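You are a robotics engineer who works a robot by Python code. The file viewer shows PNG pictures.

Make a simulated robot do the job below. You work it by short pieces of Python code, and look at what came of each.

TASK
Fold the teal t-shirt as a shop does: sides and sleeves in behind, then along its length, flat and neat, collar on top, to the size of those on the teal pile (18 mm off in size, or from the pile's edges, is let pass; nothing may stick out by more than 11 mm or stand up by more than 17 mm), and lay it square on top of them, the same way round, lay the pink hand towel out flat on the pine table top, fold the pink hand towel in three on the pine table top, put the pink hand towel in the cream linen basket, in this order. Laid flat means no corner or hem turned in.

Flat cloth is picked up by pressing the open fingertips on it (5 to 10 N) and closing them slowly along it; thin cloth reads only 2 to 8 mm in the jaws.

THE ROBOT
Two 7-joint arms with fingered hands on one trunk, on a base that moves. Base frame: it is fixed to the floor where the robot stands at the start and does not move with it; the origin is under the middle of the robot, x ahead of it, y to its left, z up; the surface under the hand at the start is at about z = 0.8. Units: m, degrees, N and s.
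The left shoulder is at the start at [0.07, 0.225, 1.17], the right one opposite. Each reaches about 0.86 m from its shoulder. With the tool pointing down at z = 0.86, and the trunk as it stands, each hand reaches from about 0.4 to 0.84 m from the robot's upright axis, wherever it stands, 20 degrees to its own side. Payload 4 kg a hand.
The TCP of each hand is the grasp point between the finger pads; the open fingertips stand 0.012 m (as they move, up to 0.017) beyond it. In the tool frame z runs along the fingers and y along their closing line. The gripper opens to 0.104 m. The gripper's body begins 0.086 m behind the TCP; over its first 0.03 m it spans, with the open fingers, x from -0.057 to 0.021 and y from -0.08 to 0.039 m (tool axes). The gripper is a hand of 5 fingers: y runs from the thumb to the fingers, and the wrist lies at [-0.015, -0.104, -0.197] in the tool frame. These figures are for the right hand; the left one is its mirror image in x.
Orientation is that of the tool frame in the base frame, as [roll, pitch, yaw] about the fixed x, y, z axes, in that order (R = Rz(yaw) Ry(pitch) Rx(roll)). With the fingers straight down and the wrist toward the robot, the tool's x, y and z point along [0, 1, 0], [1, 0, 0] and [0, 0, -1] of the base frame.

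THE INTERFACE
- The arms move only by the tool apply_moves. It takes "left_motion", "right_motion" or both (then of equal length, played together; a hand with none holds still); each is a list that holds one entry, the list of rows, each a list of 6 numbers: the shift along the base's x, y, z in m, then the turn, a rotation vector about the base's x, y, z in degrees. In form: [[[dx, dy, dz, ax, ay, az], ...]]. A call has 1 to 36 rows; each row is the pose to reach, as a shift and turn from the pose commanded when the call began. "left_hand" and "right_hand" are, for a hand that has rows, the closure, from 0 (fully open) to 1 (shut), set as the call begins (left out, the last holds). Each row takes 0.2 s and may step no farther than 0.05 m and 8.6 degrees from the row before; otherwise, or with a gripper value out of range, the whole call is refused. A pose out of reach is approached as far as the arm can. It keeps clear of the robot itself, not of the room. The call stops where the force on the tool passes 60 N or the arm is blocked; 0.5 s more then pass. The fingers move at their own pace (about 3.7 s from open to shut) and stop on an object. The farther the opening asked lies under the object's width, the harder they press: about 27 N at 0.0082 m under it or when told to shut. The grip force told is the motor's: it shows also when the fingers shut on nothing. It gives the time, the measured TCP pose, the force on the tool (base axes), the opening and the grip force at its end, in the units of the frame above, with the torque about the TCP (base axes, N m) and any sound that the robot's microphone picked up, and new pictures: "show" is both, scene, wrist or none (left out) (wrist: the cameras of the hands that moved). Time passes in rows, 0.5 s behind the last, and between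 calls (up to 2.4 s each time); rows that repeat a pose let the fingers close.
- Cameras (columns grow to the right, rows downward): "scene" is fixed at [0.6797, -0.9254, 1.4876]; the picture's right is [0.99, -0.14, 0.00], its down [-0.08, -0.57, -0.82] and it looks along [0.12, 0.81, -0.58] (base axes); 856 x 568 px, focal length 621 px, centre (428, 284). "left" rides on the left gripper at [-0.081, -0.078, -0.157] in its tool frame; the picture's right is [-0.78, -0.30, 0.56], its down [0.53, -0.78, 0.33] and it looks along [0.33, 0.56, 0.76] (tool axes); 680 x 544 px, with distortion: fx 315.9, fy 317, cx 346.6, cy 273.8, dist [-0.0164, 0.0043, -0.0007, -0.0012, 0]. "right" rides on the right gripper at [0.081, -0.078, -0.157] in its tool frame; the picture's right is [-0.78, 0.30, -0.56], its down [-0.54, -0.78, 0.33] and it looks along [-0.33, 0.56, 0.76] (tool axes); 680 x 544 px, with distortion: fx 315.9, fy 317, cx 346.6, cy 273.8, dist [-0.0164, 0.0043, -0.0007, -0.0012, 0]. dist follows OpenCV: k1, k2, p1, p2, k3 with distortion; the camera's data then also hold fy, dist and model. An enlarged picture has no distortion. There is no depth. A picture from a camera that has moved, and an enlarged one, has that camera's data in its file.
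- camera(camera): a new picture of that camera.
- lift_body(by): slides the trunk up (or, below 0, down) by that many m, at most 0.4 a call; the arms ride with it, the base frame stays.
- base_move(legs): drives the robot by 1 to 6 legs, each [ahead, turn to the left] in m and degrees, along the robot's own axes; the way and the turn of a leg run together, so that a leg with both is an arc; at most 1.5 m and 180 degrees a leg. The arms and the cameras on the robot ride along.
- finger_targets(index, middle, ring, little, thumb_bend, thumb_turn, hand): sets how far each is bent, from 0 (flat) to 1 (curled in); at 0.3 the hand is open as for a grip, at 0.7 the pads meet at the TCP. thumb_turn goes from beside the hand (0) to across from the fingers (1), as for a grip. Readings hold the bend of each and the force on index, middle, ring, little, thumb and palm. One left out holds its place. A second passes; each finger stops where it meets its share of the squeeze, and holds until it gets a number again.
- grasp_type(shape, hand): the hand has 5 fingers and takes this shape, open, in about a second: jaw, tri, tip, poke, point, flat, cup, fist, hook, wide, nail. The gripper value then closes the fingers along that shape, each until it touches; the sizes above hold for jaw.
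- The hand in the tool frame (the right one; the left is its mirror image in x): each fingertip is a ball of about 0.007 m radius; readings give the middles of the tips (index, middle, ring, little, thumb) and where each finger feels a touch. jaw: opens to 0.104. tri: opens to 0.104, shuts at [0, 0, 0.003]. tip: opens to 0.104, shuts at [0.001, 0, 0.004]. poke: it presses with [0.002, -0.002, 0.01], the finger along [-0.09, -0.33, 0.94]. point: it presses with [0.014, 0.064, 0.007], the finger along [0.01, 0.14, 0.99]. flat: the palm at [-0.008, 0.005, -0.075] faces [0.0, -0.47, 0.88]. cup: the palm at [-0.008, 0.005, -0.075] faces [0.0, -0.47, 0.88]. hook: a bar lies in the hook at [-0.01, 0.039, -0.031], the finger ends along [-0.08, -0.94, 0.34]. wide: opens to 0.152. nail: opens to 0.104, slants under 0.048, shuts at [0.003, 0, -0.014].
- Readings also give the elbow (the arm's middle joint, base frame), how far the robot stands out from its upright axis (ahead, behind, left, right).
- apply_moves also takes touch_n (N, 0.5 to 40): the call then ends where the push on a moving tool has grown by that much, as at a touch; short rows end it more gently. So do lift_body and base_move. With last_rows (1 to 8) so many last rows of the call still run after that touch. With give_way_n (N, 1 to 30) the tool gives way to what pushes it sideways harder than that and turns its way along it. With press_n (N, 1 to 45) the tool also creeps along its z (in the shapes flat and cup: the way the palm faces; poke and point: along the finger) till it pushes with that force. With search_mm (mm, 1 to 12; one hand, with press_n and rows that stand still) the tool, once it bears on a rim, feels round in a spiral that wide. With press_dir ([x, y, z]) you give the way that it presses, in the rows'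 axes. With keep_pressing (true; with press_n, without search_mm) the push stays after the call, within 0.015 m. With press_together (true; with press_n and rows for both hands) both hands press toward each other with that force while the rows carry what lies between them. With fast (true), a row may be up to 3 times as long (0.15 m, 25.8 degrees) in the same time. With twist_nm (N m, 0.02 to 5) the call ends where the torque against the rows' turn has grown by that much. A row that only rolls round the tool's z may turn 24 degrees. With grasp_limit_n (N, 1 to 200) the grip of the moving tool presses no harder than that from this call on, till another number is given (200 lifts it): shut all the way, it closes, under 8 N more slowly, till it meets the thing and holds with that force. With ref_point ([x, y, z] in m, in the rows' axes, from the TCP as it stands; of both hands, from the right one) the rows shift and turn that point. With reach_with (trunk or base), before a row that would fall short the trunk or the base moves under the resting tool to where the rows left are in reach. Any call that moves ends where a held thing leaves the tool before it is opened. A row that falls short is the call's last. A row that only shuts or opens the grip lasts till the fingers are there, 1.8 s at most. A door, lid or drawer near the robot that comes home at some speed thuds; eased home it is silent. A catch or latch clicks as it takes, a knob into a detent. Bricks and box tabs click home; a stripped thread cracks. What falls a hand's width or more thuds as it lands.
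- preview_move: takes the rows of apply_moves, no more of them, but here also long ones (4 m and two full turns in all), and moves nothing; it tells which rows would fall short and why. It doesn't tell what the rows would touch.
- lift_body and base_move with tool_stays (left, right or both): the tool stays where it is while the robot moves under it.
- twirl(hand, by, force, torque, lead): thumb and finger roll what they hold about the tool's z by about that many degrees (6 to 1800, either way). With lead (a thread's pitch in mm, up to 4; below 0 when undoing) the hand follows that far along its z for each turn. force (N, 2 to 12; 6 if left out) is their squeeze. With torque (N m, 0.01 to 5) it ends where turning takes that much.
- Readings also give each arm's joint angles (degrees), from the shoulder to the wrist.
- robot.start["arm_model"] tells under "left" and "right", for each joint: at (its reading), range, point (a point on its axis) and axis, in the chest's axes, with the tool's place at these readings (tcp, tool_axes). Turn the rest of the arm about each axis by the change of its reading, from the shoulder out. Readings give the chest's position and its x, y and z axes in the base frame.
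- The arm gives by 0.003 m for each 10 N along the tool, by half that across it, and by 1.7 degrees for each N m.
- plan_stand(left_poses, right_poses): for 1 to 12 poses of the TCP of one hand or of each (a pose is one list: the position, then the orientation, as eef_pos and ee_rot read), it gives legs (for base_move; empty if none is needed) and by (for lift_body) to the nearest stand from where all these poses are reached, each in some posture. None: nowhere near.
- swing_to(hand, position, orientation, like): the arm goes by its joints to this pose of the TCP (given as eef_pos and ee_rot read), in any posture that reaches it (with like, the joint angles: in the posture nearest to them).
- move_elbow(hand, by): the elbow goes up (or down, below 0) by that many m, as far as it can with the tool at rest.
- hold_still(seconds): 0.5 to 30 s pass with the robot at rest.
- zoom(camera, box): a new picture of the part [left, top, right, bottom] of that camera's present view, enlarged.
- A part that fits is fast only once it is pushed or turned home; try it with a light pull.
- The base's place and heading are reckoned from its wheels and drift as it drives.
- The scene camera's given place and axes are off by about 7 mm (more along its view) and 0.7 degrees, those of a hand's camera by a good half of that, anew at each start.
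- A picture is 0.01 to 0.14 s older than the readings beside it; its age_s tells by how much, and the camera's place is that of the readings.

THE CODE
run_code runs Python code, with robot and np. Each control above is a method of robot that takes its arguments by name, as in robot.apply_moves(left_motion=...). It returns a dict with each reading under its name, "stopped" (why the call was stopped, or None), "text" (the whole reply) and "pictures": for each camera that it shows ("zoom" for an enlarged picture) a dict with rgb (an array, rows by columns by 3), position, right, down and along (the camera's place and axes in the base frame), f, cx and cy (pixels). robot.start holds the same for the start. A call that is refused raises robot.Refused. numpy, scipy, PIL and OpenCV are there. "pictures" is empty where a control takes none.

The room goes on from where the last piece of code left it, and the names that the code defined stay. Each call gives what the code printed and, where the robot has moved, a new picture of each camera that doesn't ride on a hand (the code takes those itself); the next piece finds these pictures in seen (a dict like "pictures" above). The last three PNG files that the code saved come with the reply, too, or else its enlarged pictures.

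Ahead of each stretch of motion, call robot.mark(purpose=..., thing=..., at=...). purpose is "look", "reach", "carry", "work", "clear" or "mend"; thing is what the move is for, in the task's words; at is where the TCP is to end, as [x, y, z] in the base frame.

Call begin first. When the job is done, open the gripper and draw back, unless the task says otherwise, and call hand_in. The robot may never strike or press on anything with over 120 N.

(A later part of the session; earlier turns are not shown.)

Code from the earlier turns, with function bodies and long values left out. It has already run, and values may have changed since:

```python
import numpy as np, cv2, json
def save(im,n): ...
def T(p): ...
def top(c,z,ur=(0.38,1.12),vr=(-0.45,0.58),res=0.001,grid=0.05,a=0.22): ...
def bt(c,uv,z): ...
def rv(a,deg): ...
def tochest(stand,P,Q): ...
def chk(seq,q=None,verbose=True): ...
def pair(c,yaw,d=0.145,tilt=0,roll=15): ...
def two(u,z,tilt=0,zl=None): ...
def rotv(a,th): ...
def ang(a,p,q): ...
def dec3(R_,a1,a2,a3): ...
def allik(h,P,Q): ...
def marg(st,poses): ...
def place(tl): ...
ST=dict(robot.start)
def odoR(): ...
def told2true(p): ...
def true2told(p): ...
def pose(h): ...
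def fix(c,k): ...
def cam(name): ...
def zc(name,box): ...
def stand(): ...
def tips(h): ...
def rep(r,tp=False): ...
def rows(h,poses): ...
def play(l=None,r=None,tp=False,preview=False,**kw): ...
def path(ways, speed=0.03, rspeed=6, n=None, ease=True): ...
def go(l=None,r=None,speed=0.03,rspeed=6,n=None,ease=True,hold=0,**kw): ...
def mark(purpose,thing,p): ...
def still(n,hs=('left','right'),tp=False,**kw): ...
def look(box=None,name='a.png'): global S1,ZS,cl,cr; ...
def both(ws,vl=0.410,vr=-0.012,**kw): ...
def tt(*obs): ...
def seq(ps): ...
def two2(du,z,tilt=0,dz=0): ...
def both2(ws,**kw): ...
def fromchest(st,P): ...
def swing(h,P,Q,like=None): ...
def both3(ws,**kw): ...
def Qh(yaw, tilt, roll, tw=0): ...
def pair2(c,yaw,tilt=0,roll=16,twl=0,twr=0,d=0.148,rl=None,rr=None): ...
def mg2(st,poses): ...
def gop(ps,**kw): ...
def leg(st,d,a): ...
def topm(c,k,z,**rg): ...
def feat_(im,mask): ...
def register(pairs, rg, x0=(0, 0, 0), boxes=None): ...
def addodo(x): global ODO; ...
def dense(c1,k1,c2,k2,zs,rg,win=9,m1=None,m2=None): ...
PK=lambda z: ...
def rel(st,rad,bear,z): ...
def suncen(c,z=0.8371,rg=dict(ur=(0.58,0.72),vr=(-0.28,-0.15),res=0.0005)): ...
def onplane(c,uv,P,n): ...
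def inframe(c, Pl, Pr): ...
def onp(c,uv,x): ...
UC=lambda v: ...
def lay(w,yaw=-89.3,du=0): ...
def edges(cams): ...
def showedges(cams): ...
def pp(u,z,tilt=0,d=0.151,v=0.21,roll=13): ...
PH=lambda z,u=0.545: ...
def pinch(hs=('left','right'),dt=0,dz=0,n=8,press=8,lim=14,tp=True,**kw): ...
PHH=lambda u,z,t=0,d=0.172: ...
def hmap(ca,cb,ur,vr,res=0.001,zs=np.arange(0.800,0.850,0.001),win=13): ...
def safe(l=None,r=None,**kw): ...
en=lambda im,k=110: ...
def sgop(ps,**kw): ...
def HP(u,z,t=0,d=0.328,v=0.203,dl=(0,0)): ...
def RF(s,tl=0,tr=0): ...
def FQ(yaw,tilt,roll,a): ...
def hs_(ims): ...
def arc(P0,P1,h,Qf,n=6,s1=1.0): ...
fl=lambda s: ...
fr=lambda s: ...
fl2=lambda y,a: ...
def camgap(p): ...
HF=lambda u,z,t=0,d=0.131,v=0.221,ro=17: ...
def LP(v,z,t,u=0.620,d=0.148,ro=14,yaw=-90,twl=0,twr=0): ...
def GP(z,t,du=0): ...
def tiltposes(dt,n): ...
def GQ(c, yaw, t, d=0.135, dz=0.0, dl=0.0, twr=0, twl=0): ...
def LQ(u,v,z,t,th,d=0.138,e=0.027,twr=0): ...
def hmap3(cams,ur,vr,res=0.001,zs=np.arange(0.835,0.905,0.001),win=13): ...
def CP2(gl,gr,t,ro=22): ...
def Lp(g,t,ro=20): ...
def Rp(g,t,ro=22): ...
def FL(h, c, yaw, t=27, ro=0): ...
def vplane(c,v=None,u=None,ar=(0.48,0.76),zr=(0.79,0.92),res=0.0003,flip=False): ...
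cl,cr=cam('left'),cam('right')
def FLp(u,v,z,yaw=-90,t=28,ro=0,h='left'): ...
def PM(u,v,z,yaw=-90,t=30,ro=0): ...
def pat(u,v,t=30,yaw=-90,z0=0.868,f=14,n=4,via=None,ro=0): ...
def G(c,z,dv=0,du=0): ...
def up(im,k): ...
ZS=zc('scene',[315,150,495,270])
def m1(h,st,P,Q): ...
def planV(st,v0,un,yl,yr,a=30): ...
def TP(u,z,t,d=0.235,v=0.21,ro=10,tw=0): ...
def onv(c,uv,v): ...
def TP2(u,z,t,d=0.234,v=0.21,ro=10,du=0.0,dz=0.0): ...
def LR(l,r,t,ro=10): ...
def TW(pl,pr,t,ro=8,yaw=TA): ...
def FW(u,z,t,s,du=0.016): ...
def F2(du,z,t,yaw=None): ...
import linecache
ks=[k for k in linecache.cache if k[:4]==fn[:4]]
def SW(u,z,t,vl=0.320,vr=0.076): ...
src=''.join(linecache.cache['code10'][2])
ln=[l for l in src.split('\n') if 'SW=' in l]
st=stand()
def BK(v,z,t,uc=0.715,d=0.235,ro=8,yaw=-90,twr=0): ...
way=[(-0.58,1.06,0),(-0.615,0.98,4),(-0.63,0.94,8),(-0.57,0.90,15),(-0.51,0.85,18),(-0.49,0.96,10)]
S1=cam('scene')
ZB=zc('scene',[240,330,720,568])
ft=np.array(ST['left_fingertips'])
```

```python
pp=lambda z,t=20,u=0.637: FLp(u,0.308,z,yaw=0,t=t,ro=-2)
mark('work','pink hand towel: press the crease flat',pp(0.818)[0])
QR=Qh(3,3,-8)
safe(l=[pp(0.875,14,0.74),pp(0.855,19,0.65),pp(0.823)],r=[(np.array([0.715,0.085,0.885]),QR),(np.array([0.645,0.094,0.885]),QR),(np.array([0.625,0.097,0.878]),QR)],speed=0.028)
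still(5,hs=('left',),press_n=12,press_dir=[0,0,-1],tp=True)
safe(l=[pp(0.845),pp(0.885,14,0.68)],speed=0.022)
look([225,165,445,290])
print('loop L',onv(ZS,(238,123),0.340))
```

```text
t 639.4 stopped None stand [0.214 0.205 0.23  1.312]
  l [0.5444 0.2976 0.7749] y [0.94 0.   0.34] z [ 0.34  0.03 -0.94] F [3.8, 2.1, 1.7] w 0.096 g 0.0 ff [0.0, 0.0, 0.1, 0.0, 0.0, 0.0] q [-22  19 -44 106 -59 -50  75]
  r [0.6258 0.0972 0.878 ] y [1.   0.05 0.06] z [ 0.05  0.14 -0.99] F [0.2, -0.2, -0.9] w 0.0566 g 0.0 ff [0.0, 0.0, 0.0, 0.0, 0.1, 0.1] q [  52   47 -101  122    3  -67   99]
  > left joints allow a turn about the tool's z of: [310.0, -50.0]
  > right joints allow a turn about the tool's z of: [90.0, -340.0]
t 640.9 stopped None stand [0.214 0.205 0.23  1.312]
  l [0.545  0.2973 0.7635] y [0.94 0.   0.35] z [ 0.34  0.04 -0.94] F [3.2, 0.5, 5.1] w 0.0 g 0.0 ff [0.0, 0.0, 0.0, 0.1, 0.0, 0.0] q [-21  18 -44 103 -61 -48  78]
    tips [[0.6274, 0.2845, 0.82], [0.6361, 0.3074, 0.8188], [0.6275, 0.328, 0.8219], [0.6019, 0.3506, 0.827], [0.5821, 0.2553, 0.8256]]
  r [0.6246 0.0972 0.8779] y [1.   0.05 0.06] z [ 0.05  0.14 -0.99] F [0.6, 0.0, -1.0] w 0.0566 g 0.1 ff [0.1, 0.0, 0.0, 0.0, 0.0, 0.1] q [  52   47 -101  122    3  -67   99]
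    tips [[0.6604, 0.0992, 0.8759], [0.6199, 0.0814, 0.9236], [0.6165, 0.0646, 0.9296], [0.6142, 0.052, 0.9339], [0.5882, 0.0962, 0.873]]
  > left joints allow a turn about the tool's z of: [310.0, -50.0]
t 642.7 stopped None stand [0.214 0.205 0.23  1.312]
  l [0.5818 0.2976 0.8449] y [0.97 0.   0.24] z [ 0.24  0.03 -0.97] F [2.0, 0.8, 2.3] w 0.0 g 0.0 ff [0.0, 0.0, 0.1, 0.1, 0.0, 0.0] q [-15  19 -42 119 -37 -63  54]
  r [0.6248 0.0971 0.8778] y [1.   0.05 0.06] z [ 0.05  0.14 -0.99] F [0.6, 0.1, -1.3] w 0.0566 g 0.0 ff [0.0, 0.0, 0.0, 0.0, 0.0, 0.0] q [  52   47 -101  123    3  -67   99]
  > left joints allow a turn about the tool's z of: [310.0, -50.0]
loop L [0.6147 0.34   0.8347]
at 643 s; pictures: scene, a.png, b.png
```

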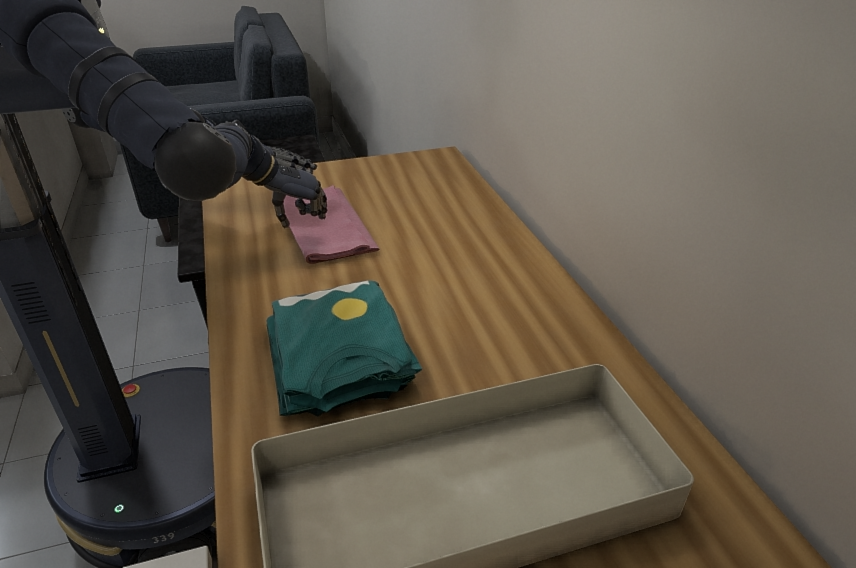

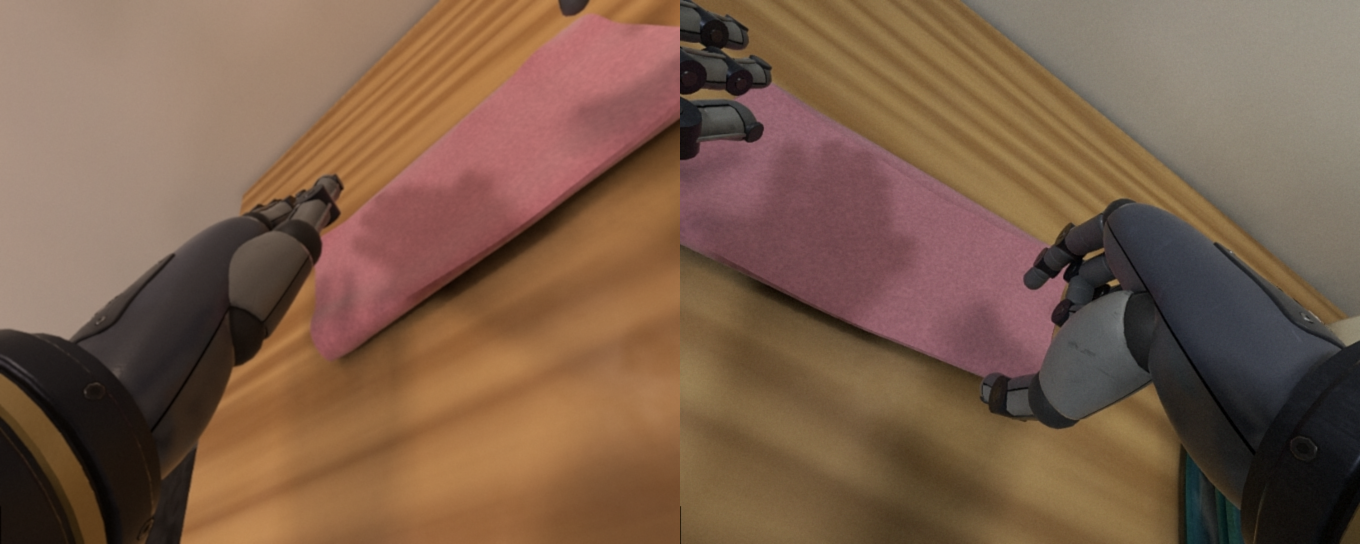

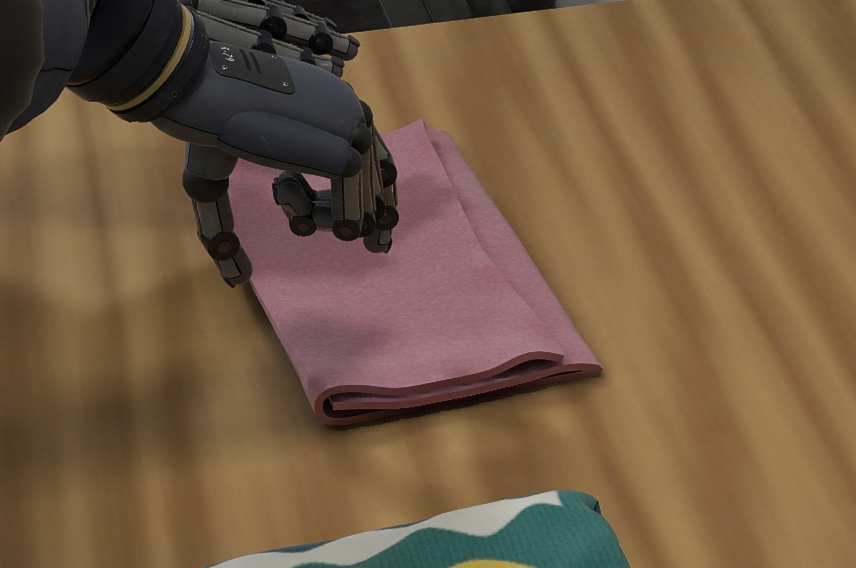

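```python
zl=zc('left',[290,150,590,390]); save(en(zl['rgb']),'a.png')
print(T(cl['position']))
save(vplane(cl,u=0.600,ar=(0.05,0.37),zr=(0.78,0.86),res=0.0003,flip=True),'b.png')
a=top(cl,0.812,ur=(0.56,0.80),vr=(0.0,0.38),res=0.0005,grid=0.02)
b=top(cr,0.812,ur=(0.56,0.80),vr=(0.0,0.38),res=0.0005,grid=0.02)
save(np.hstack([a,b]),'c.png')
```

```text
[0.46630593 0.21061865 0.97943681]
at 643 s; pictures: a.png, b.png, c.png
```

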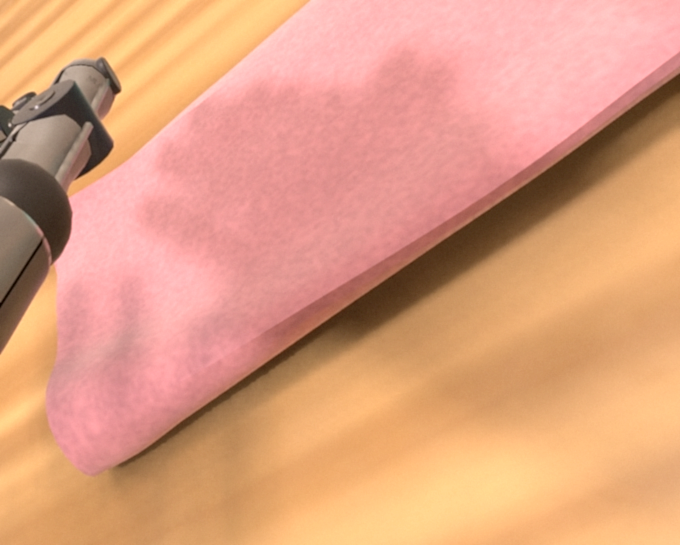

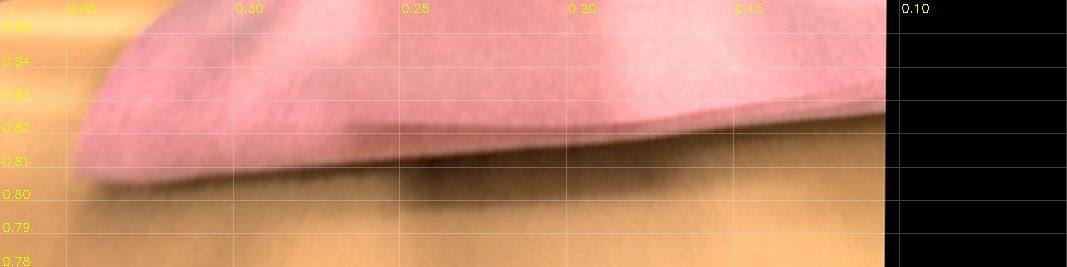

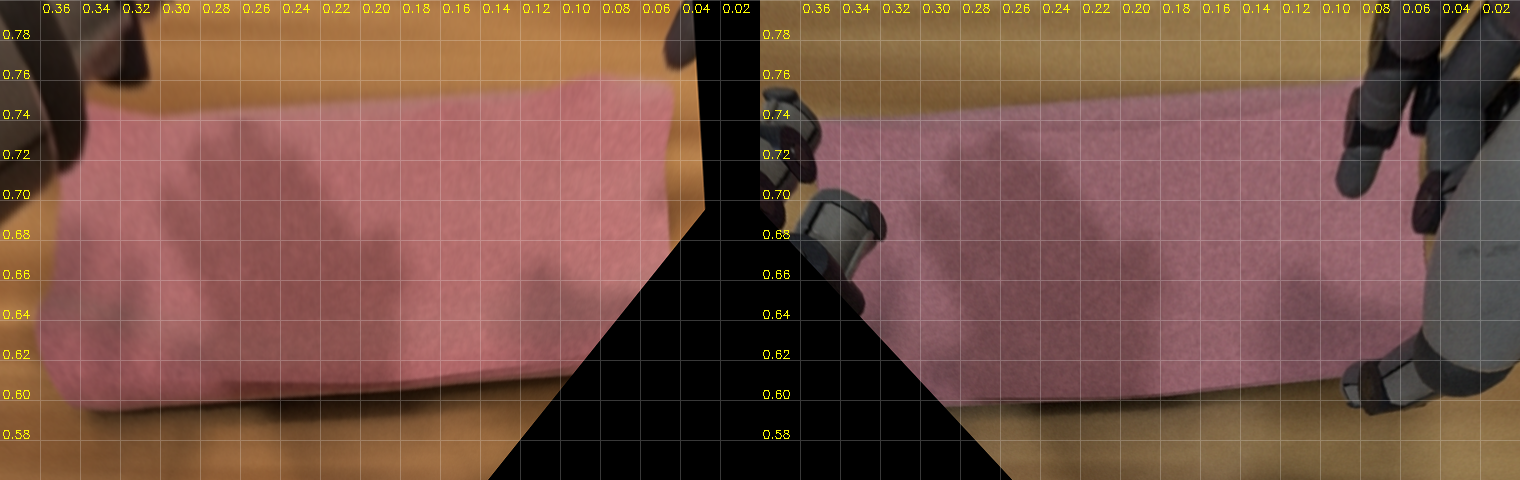

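```python
def GN(z,t,du=0,yaw=4.0): return TW((0.6145+du,0.294,z),(0.6285+du,0.096,z),t,yaw=yaw)
print(mg2(stand(),GN(0.817,11)),mg2(stand(),GN(0.817,22)),camgap(GN(0.817,11)))
mark('reach','pink hand towel, folded: its near crease',GN(0.8165,11)['right'][0])
rep(robot.grasp_type(shape='tip',hand='left'))
sgop([GN(0.852,10,-0.002),GN(0.8225,11)],speed=0.0085,left_hand=0.58,right_hand=0.58,tp=True)
look([215,165,435,290])
zl=zc('left',[250,230,470,430]); zr=zc('right',[210,230,430,430]); save(np.hstack([en(zl['rgb']),en(zr['rgb'])]),'a.png')
```

```text
[32, 32] [35, 34] 0.08177134437991986
t 643.6 stopped None stand [0.214 0.205 0.23  1.312]
  l [0.5817 0.2977 0.8449] y [0.97 0.   0.23] z [ 0.23  0.04 -0.97] F [2.9, 0.4, 2.3] w 0.0932 g 0.0 ff [0.0, 0.0, 0.1, 0.0, 0.0, 0.0] q [-15  19 -42 119 -36 -63  53]
  r [0.6249 0.0972 0.8779] y [1.   0.05 0.06] z [ 0.05  0.14 -0.99] F [0.7, -0.1, -1.1] w 0.0566 g 0.1 ff [0.1, 0.1, 0.0, 0.1, 0.1, 0.1] q [  52   47 -101  123    3  -67   99]
t 646.1 stopped None stand [0.214 0.205 0.23  1.313]
  l [0.6146 0.2942 0.8222] y [0.98 0.07 0.19] z [ 0.2  -0.13 -0.97] F [2.9, 0.5, 2.8] w 0.0431 g 0.0 ff [0.1, 0.0, 0.0, 0.0, 0.0, 0.0] q [-12  18 -37 113 -25 -54  57]
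    tips [[0.6432, 0.2953, 0.8238], [0.6018, 0.308, 0.866], [0.5957, 0.3254, 0.8712], [0.5933, 0.3369, 0.8757], [0.5858, 0.2917, 0.8134]]
  r [0.6286 0.0955 0.8222] y [0.98 0.07 0.19] z [ 0.18  0.16 -0.97] F [-0.1, -0.6, -0.7] w 0.0445 g 0.1 ff [0.1, 0.0, 0.0, 0.0, 0.0, 0.0] q [  44   44 -103  113  -16  -61  108]
    tips [[0.6576, 0.0983, 0.8237], [0.6184, 0.0792, 0.8664], [0.615, 0.0612, 0.8704], [0.6122, 0.0495, 0.875], [0.5998, 0.0937, 0.8135]]
  > left joints allow a turn about the tool's z of: [90.0, -40.0]
  > right joints allow a turn about the tool's z of: [110.0, -330.0]
at 646 s; pictures: scene, b.png, a.png
```

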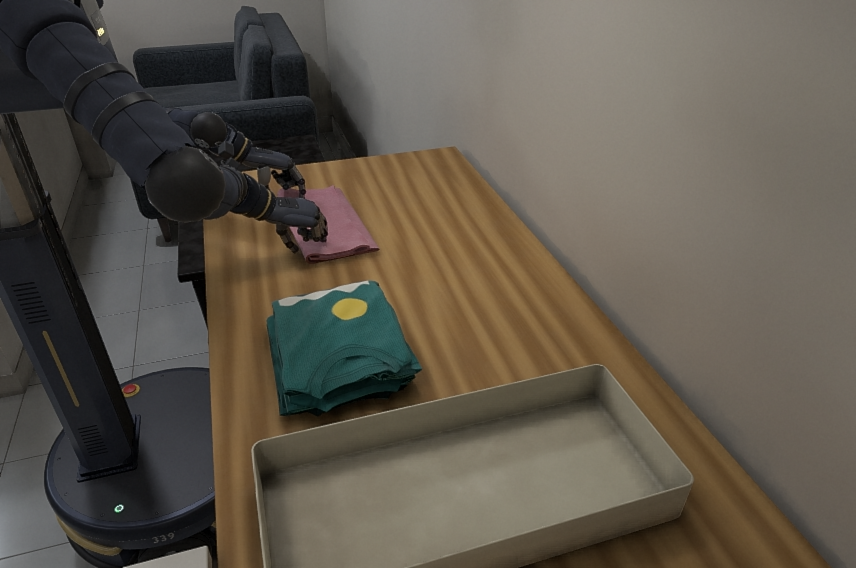

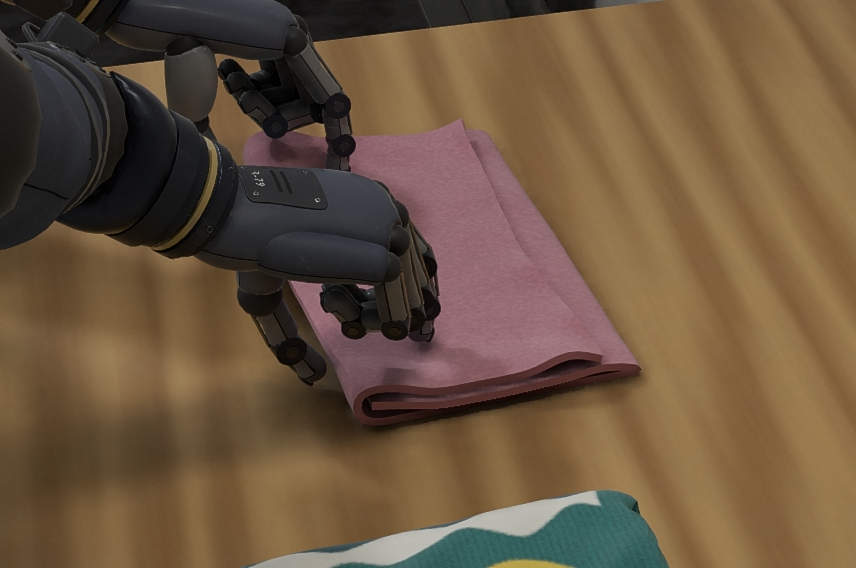

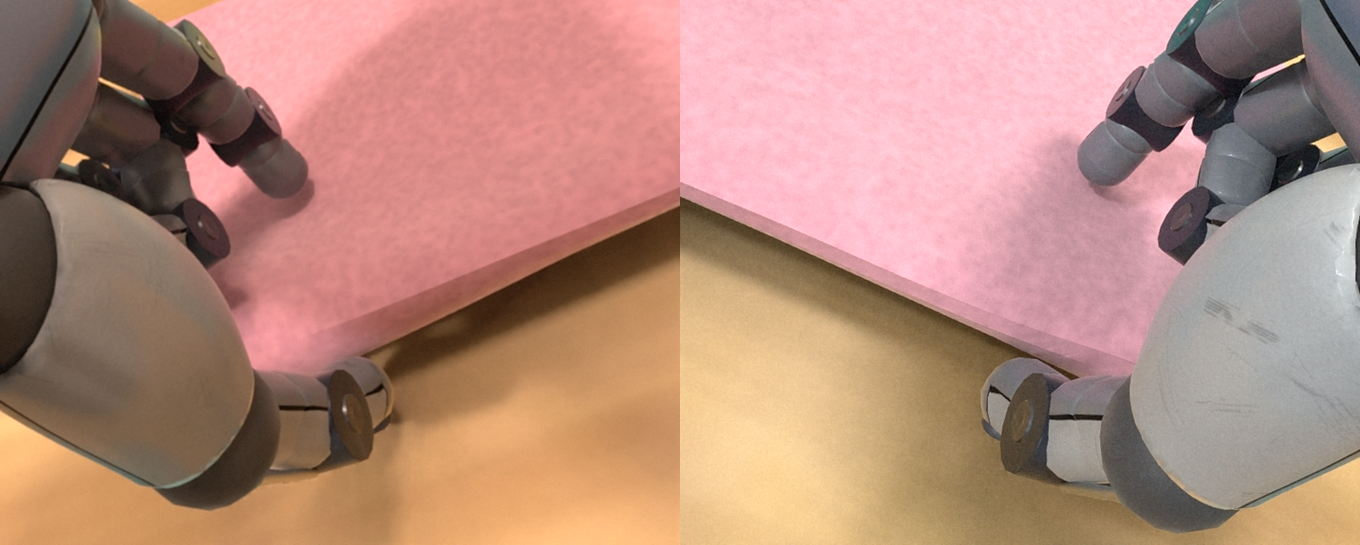

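```python
mark('reach','pink hand towel, folded: its near crease',GN(0.8165,11)['right'][0])
p=GN(0.8175,11)
play([p['left']]*4,[p['right']]*4,press_n=8,press_dir=[0,0,-1],tp=True)
o=tiltposes(10,[0.05,0.14,0.26,0.4,0.55,0.72,0.88,1,1,1])
play(o['left'],o['right'],press_n=8,press_dir=[0,0,-1],left_hand=1,right_hand=1,grasp_limit_n=18,tp=True)
look([215,165,435,290])
zl=zc('left',[250,230,470,430]); zr=zc('right',[210,230,430,430]); save(np.hstack([en(zl['rgb']),en(zr['rgb'])]),'a.png')
```

```text
t 647.4 stopped None stand [0.214 0.205 0.23  1.313]
  l [0.6138 0.2939 0.8177] y [0.98 0.07 0.2 ] z [ 0.2  -0.12 -0.97] F [2.1, 2.2, 9.1] w 0.0437 g 0.1 ff [0.0, 0.0, 0.0, 0.0, 6.2, 0.1] q [-12  18 -37 112 -26 -54  57]
    tips [[0.6422, 0.2949, 0.8183], [0.6007, 0.3073, 0.8616], [0.5946, 0.3246, 0.8669], [0.5922, 0.3361, 0.8715], [0.5857, 0.2931, 0.8087]]
  r [0.6281 0.0965 0.8177] y [0.98 0.07 0.19] z [ 0.18  0.15 -0.97] F [0.1, -3.2, 8.2] w 0.0414 g 0.1 ff [0.1, 0.0, 0.0, 0.1, 7.9, 0.0] q [  43   44 -103  112  -17  -61  108]
    tips [[0.6574, 0.0988, 0.8185], [0.6176, 0.0804, 0.8619], [0.6142, 0.0625, 0.866], [0.6115, 0.0508, 0.8706], [0.6003, 0.0954, 0.8095]]
  > left joints allow a turn about the tool's z of: [100.0, -40.0]
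  > right joints allow a turn about the tool's z of: [120.0, -330.0]
t 649.9 stopped None stand [0.214 0.205 0.23  1.313]
  l [0.6147 0.2932 0.8164] y [0.93 0.06 0.37] z [ 0.37 -0.11 -0.92] F [1.7, 0.9, 7.2] w 0.005 g 18.0 ff [0.0, 0.1, 0.0, 0.0, 0.1, 0.0] q [-17  16 -35 109 -44 -42  66]
    tips [[0.6226, 0.2914, 0.8156], [0.591, 0.3085, 0.8663], [0.584, 0.3248, 0.8694], [0.582, 0.336, 0.8714], [0.6035, 0.2907, 0.8106]]
  r [0.6277 0.097  0.8182] y [0.93 0.06 0.36] z [ 0.35  0.16 -0.92] F [-1.6, -1.1, 8.6] w 0.0 g 17.9 ff [0.1, 0.0, 0.0, 0.0, 0.0, 0.0] q [  37   43 -103  110  -34  -64  114]
    tips [[0.6334, 0.0994, 0.8159], [0.6064, 0.079, 0.8671], [0.602, 0.0614, 0.8712], [0.601, 0.0497, 0.8735], [0.6147, 0.098, 0.8096]]
  > left joints allow a turn about the tool's z of: [120.0, -40.0]
  > right joints allow a turn about the tool's z of: [150.0, -310.0]
at 650 s; pictures: scene, b.png, a.png
```

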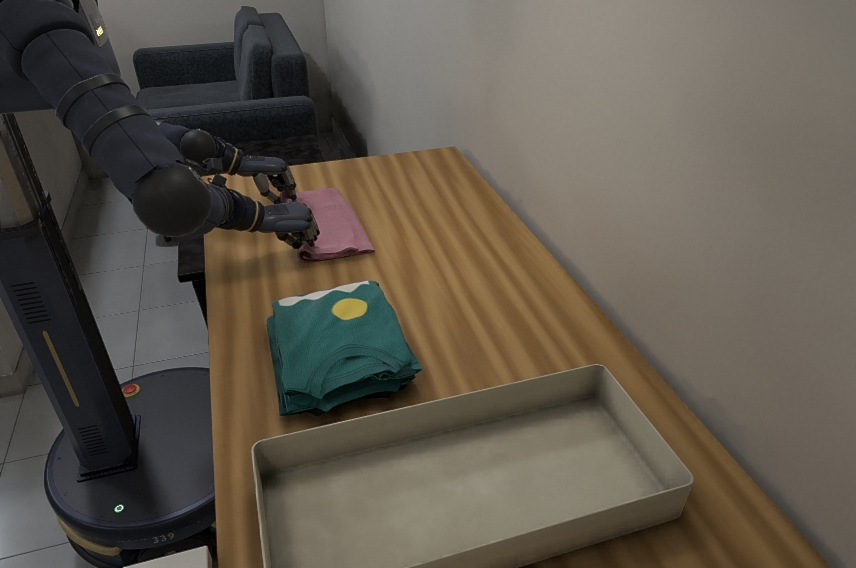

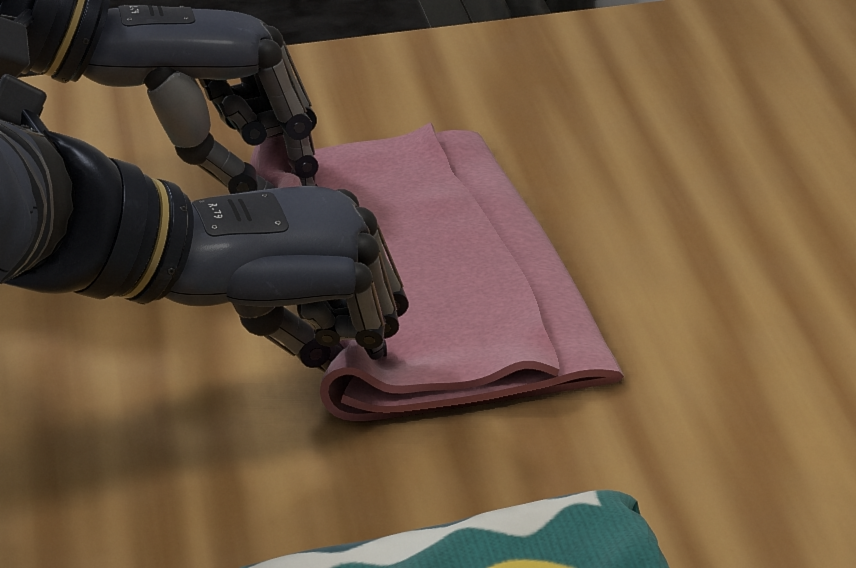

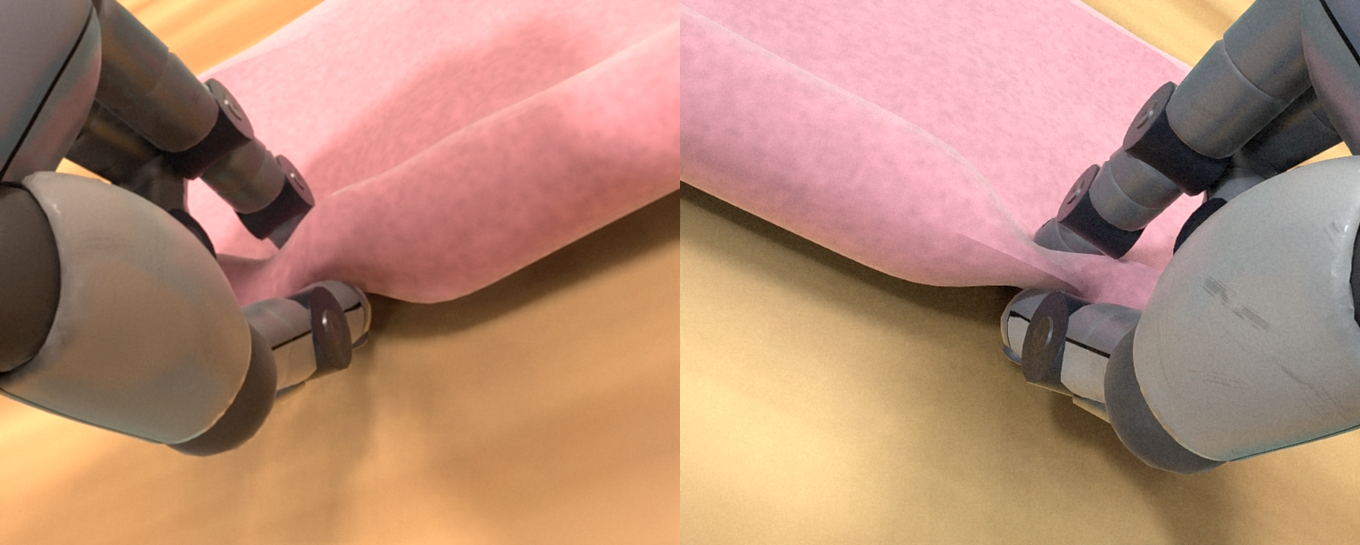

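```python
def GU(u,z,t,v=0.195,yaw=4.0,d=0.198): 
    x=rv([0,0,1],yaw)@np.array([0,1,0.]); c=np.array([u,v,z])
    return {'left':(c+x*d/2,Qh(yaw,t,8)),'right':(c-x*d/2,Qh(yaw,t,-8))}
mark('carry','pink hand towel, folded',(0.58,-0.51,0.855))
seq=[GU(0.621+du,0.8173+z,t) for du,z,t in[(0,0.001,21),(0,0.003,21),(0.0005,0.007,21),(0.002,0.015,20.5),(0.005,0.027,20),(0.010,0.042,19),(0.017,0.058,17.5),(0.025,0.073,16),(0.032,0.084,15),(0.036,0.090,14.5)]]
play([p['left'] for p in seq],[p['right'] for p in seq],tp=True)
look([215,130,435,290])
zl=zc('left',[250,200,550,440]); zr=zc('right',[130,200,430,440]); save(np.hstack([en(zl['rgb']),en(zr['rgb'])]),'a.png'); save(en(ZS['rgb']),'b.png')
```

```text
t 652.4 stopped None stand [0.214 0.205 0.23  1.312]
  l [0.6501 0.2938 0.904 ] y [0.97 0.07 0.25] z [ 0.25 -0.12 -0.96] F [-1.8, 0.3, 0.2] w 0.0045 g 8.5 ff [0.1, 0.1, 0.0, 0.0, 0.1, 0.0] q [ -6  17 -36 122 -20 -65  49]
    tips [[0.658, 0.293, 0.9018], [0.6321, 0.3101, 0.9586], [0.6291, 0.326, 0.9632], [0.6249, 0.3389, 0.9657], [0.6377, 0.2916, 0.8975]]
  r [0.6651 0.0957 0.904 ] y [0.97 0.07 0.24] z [ 0.23  0.16 -0.96] F [0.0, 0.5, -0.9] w 0.0014 g 8.4 ff [0.0, 0.1, 0.1, 0.1, 0.0, 0.0] q [ 50  48 -98 122  -8 -65 100]
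    tips [[0.6705, 0.0981, 0.901], [0.6503, 0.0781, 0.9583], [0.6482, 0.061, 0.9635], [0.6468, 0.0478, 0.9664], [0.651, 0.096, 0.8969]]
  > left joints allow a turn about the tool's z of: [310.0, -40.0]
  > right joints allow a turn about the tool's z of: [100.0, -330.0]
at 653 s; pictures: scene, a.png, b.png
```

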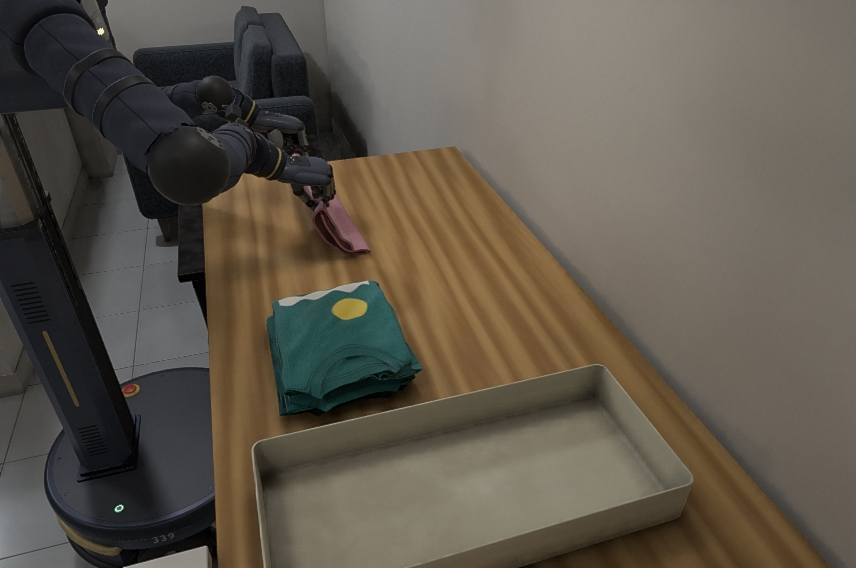

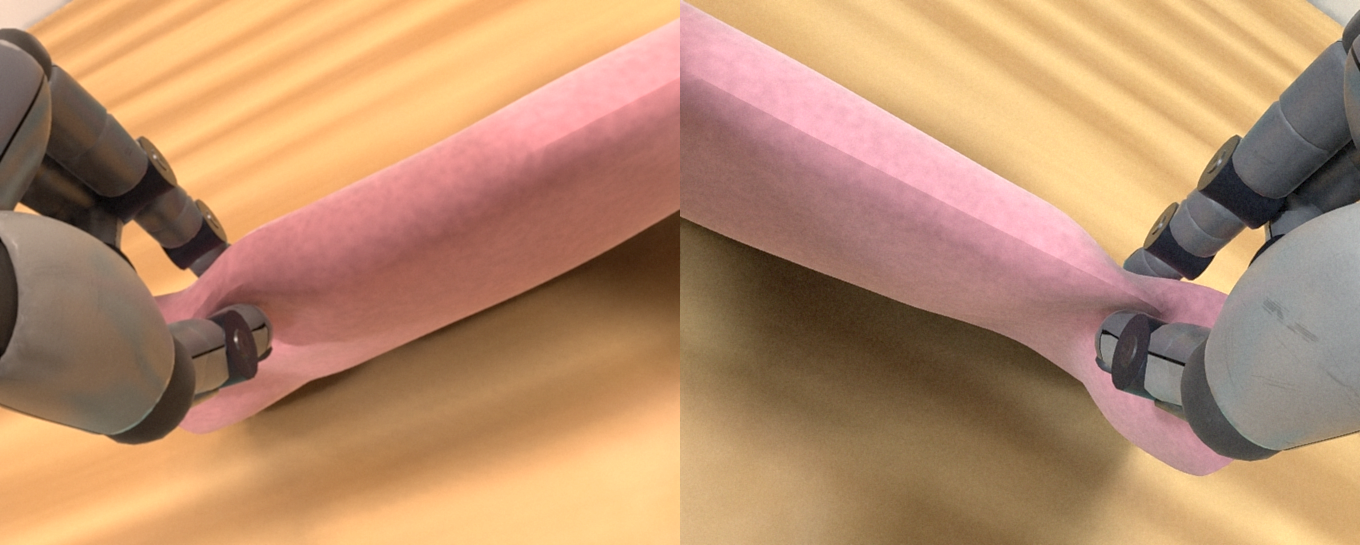

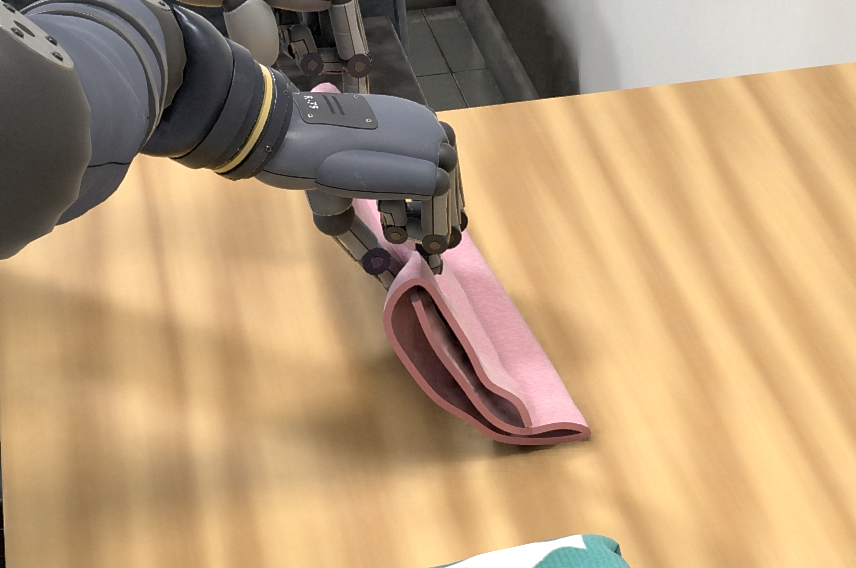

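```python
sgop([GU(0.688,0.935,10,yaw=3),GU(0.712,0.972,7,yaw=1),GU(0.716,1.062,5,yaw=-6)],speed=0.018,tp=True)
look([235,60,455,270])
zl=zc('left',[250,200,550,440]); zr=zc('right',[130,200,430,440]); save(np.hstack([en(zl['rgb']),en(zr['rgb'])]),'a.png'); save(en(ZS['rgb']),'b.png')
st=stand(); legs=[[-0.14,0],[0,-74.2],[0.22,0],[0.172,24]]
for l_ in legs: st=leg(st,*l_); print(np.round(st,3))
print({k:v for k,v in ST.items() if 'stands' in k})
```

```text
t 655.6 stopped None stand [0.214 0.205 0.23  1.312]
  l [0.7267 0.2949 1.0619] y [ 0.99 -0.1   0.09] z [ 0.07 -0.14 -0.99] F [-0.4, 0.1, -0.7] w 0.0025 g 8.0 ff [0.0, 0.1, 0.1, 0.0, 0.1, 0.0] q [ 26  12 -26 122  13 -98  31]
    tips [[0.734, 0.2929, 1.0583], [0.7206, 0.3132, 1.1185], [0.7213, 0.3292, 1.1234], [0.7197, 0.3426, 1.1264], [0.7132, 0.2949, 1.0575]]
  r [0.7054 0.0965 1.0618] y [ 0.99 -0.1   0.09] z [ 0.1   0.12 -0.99] F [-0.1, -0.4, -1.8] w 0.0008 g 7.9 ff [0.1, 0.0, 0.0, 0.2, 0.1, 0.1] q [ 74  46 -86 128  34 -84  93]
    tips [[0.7105, 0.0979, 1.058], [0.6965, 0.0811, 1.118], [0.6925, 0.0646, 1.1238], [0.6894, 0.0517, 1.1271], [0.6905, 0.0991, 1.057]]
  > left joints allow a turn about the tool's z of: [230.0, -40.0]
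  > right joints allow a turn about the tool's z of: [80.0, -250.0]
[0.074 0.205 0.23  1.312]
[  0.074   0.205 -73.97    1.312]
[  0.135  -0.007 -73.97    1.312]
[  0.215  -0.157 -49.97    1.312]
{'stands out': [0.55, 0.27, 0.35, 0.51]}
at 657 s; pictures: scene, a.png, b.png
```

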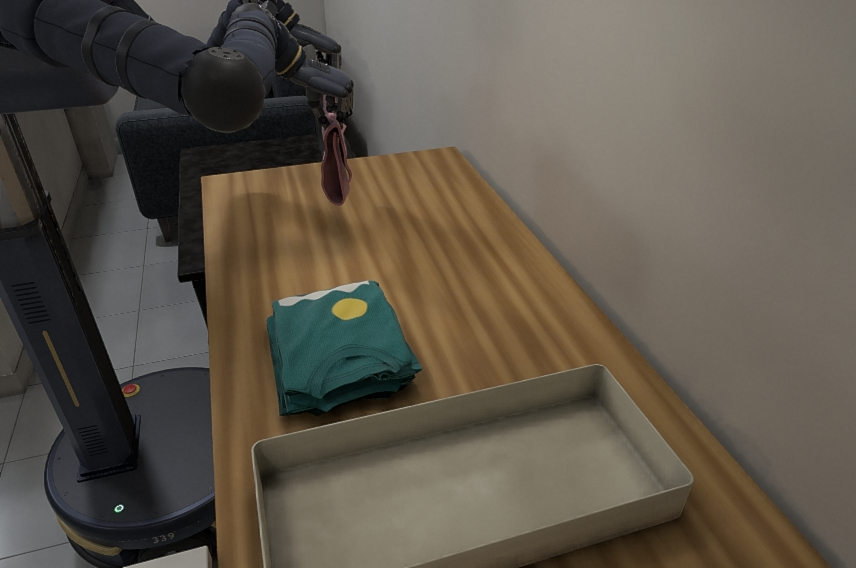

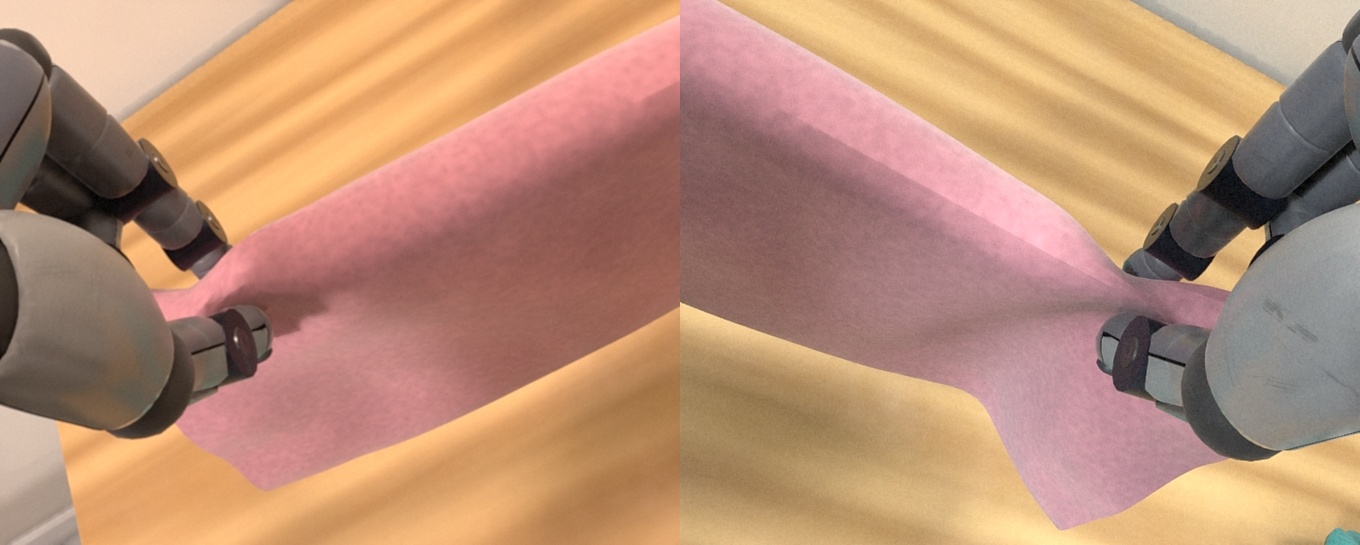

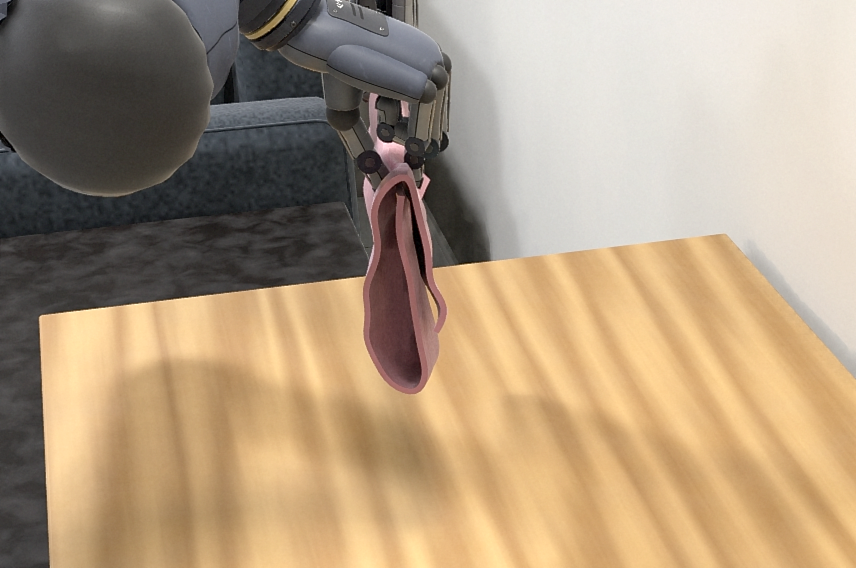

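```python
print('elbows',[np.round(told2true(ST[h+'_elbow']),3) for h in('left','right')])
Z=zc('scene',[0,0,260,420]); save(en(Z['rgb']),'a.png')
S0_=robot.start['pictures']
print(S0_.keys())
save(np.hstack([en(S0_['left']['rgb']),en(S0_['right']['rgb'])]),'b.png'); save(en(S0_['scene']['rgb']),'c.png')
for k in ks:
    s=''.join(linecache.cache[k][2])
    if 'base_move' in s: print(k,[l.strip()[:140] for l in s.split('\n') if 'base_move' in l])
```

```text
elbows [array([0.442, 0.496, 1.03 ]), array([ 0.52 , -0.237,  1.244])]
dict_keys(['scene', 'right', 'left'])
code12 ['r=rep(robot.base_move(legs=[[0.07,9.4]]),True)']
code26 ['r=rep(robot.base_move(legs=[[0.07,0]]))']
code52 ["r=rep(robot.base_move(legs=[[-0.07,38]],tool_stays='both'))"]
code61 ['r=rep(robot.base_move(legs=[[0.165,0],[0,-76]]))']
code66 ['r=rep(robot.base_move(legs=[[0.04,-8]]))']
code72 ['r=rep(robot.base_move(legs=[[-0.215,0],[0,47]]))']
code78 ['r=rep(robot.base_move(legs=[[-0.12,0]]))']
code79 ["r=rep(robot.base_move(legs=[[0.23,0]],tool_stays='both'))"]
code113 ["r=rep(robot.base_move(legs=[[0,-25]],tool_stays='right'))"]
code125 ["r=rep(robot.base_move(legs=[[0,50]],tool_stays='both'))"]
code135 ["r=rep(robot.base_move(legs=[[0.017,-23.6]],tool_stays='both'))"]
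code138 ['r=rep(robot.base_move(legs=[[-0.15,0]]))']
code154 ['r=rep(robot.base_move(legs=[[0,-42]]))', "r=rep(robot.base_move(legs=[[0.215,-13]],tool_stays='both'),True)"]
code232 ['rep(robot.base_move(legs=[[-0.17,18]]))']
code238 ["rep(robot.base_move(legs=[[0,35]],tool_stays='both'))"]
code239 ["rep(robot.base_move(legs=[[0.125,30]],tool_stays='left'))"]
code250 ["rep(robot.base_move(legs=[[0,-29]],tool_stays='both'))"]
at 657 s; pictures: a.png, b.png, c.png
```

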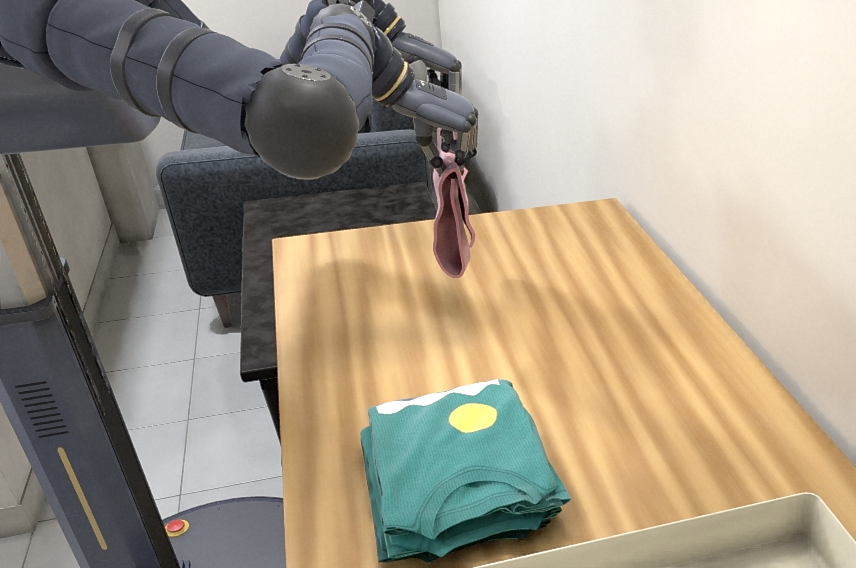

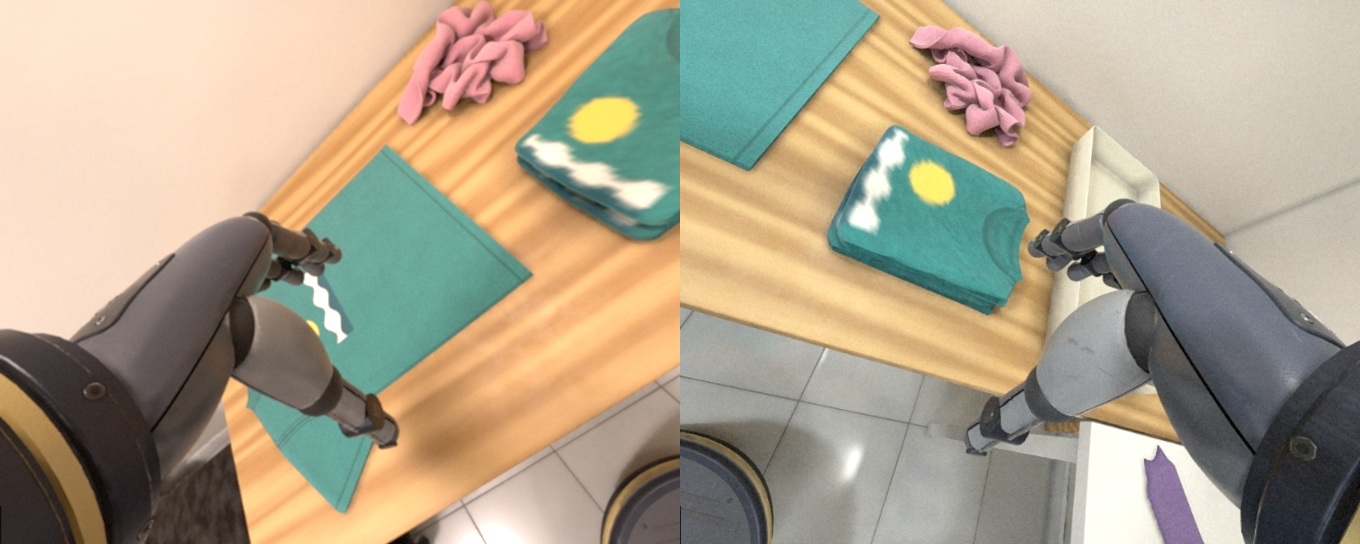

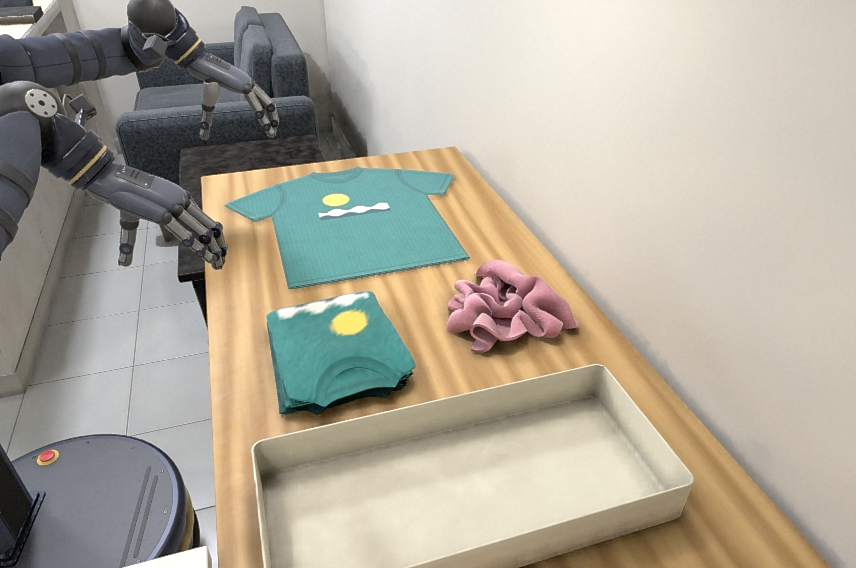

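```python
print('bottom',onv(ZS,(415,393),0.05),'top',onv(ZS,(400,175),0.05),'counter corner',bt(S0_['scene'],(25,392),0.0))
st=stand(); fin=(0.215,-0.157,-49.97)
def rel2now(P,yaw):
    d=rv([0,0,1],st[2]-fin[2])@(np.array(P)-[fin[0],fin[1],0]); return d+[st[0],st[1],0], yaw+st[2]-fin[2]
for yaw in (-80,-90):
    c,y=rel2now((0.665,-0.56,1.075),yaw); p=GU(c[0],c[2],2,v=c[1],yaw=y); print(np.round(c,3),y,mg2(st,p))
c,y=rel2now((0.665,-0.56,1.075),-86); pc=GU(c[0],c[2],2,v=c[1],yaw=y)
o=go([pc['left']],[pc['right']],preview=True,speed=0.016,rspeed=3.5)
```

```text
bottom [0.6916 0.05   0.9188] top [0.6935 0.05   1.0796] counter corner [-0.3065  0.797   0.    ]
[0.812 0.293 1.075] -29.799526543861575 [61, 33]
[0.812 0.293 1.075] -39.799526543861575 [58, 27]
every row is in reach
left fingertips at the last pose, as now bent (base frame): [[0.801, 0.489, 1.071], [0.8, 0.511, 1.132], [0.806, 0.527, 1.137], [0.809, 0.539, 1.14], [0.784, 0.498, 1.072]]
right fingertips at the last pose, as now bent (base frame): [[0.712, 0.317, 1.071], [0.696, 0.303, 1.132], [0.687, 0.289, 1.136], [0.679, 0.279, 1.14], [0.694, 0.325, 1.071]]
at 657 s; pictures: scene
```

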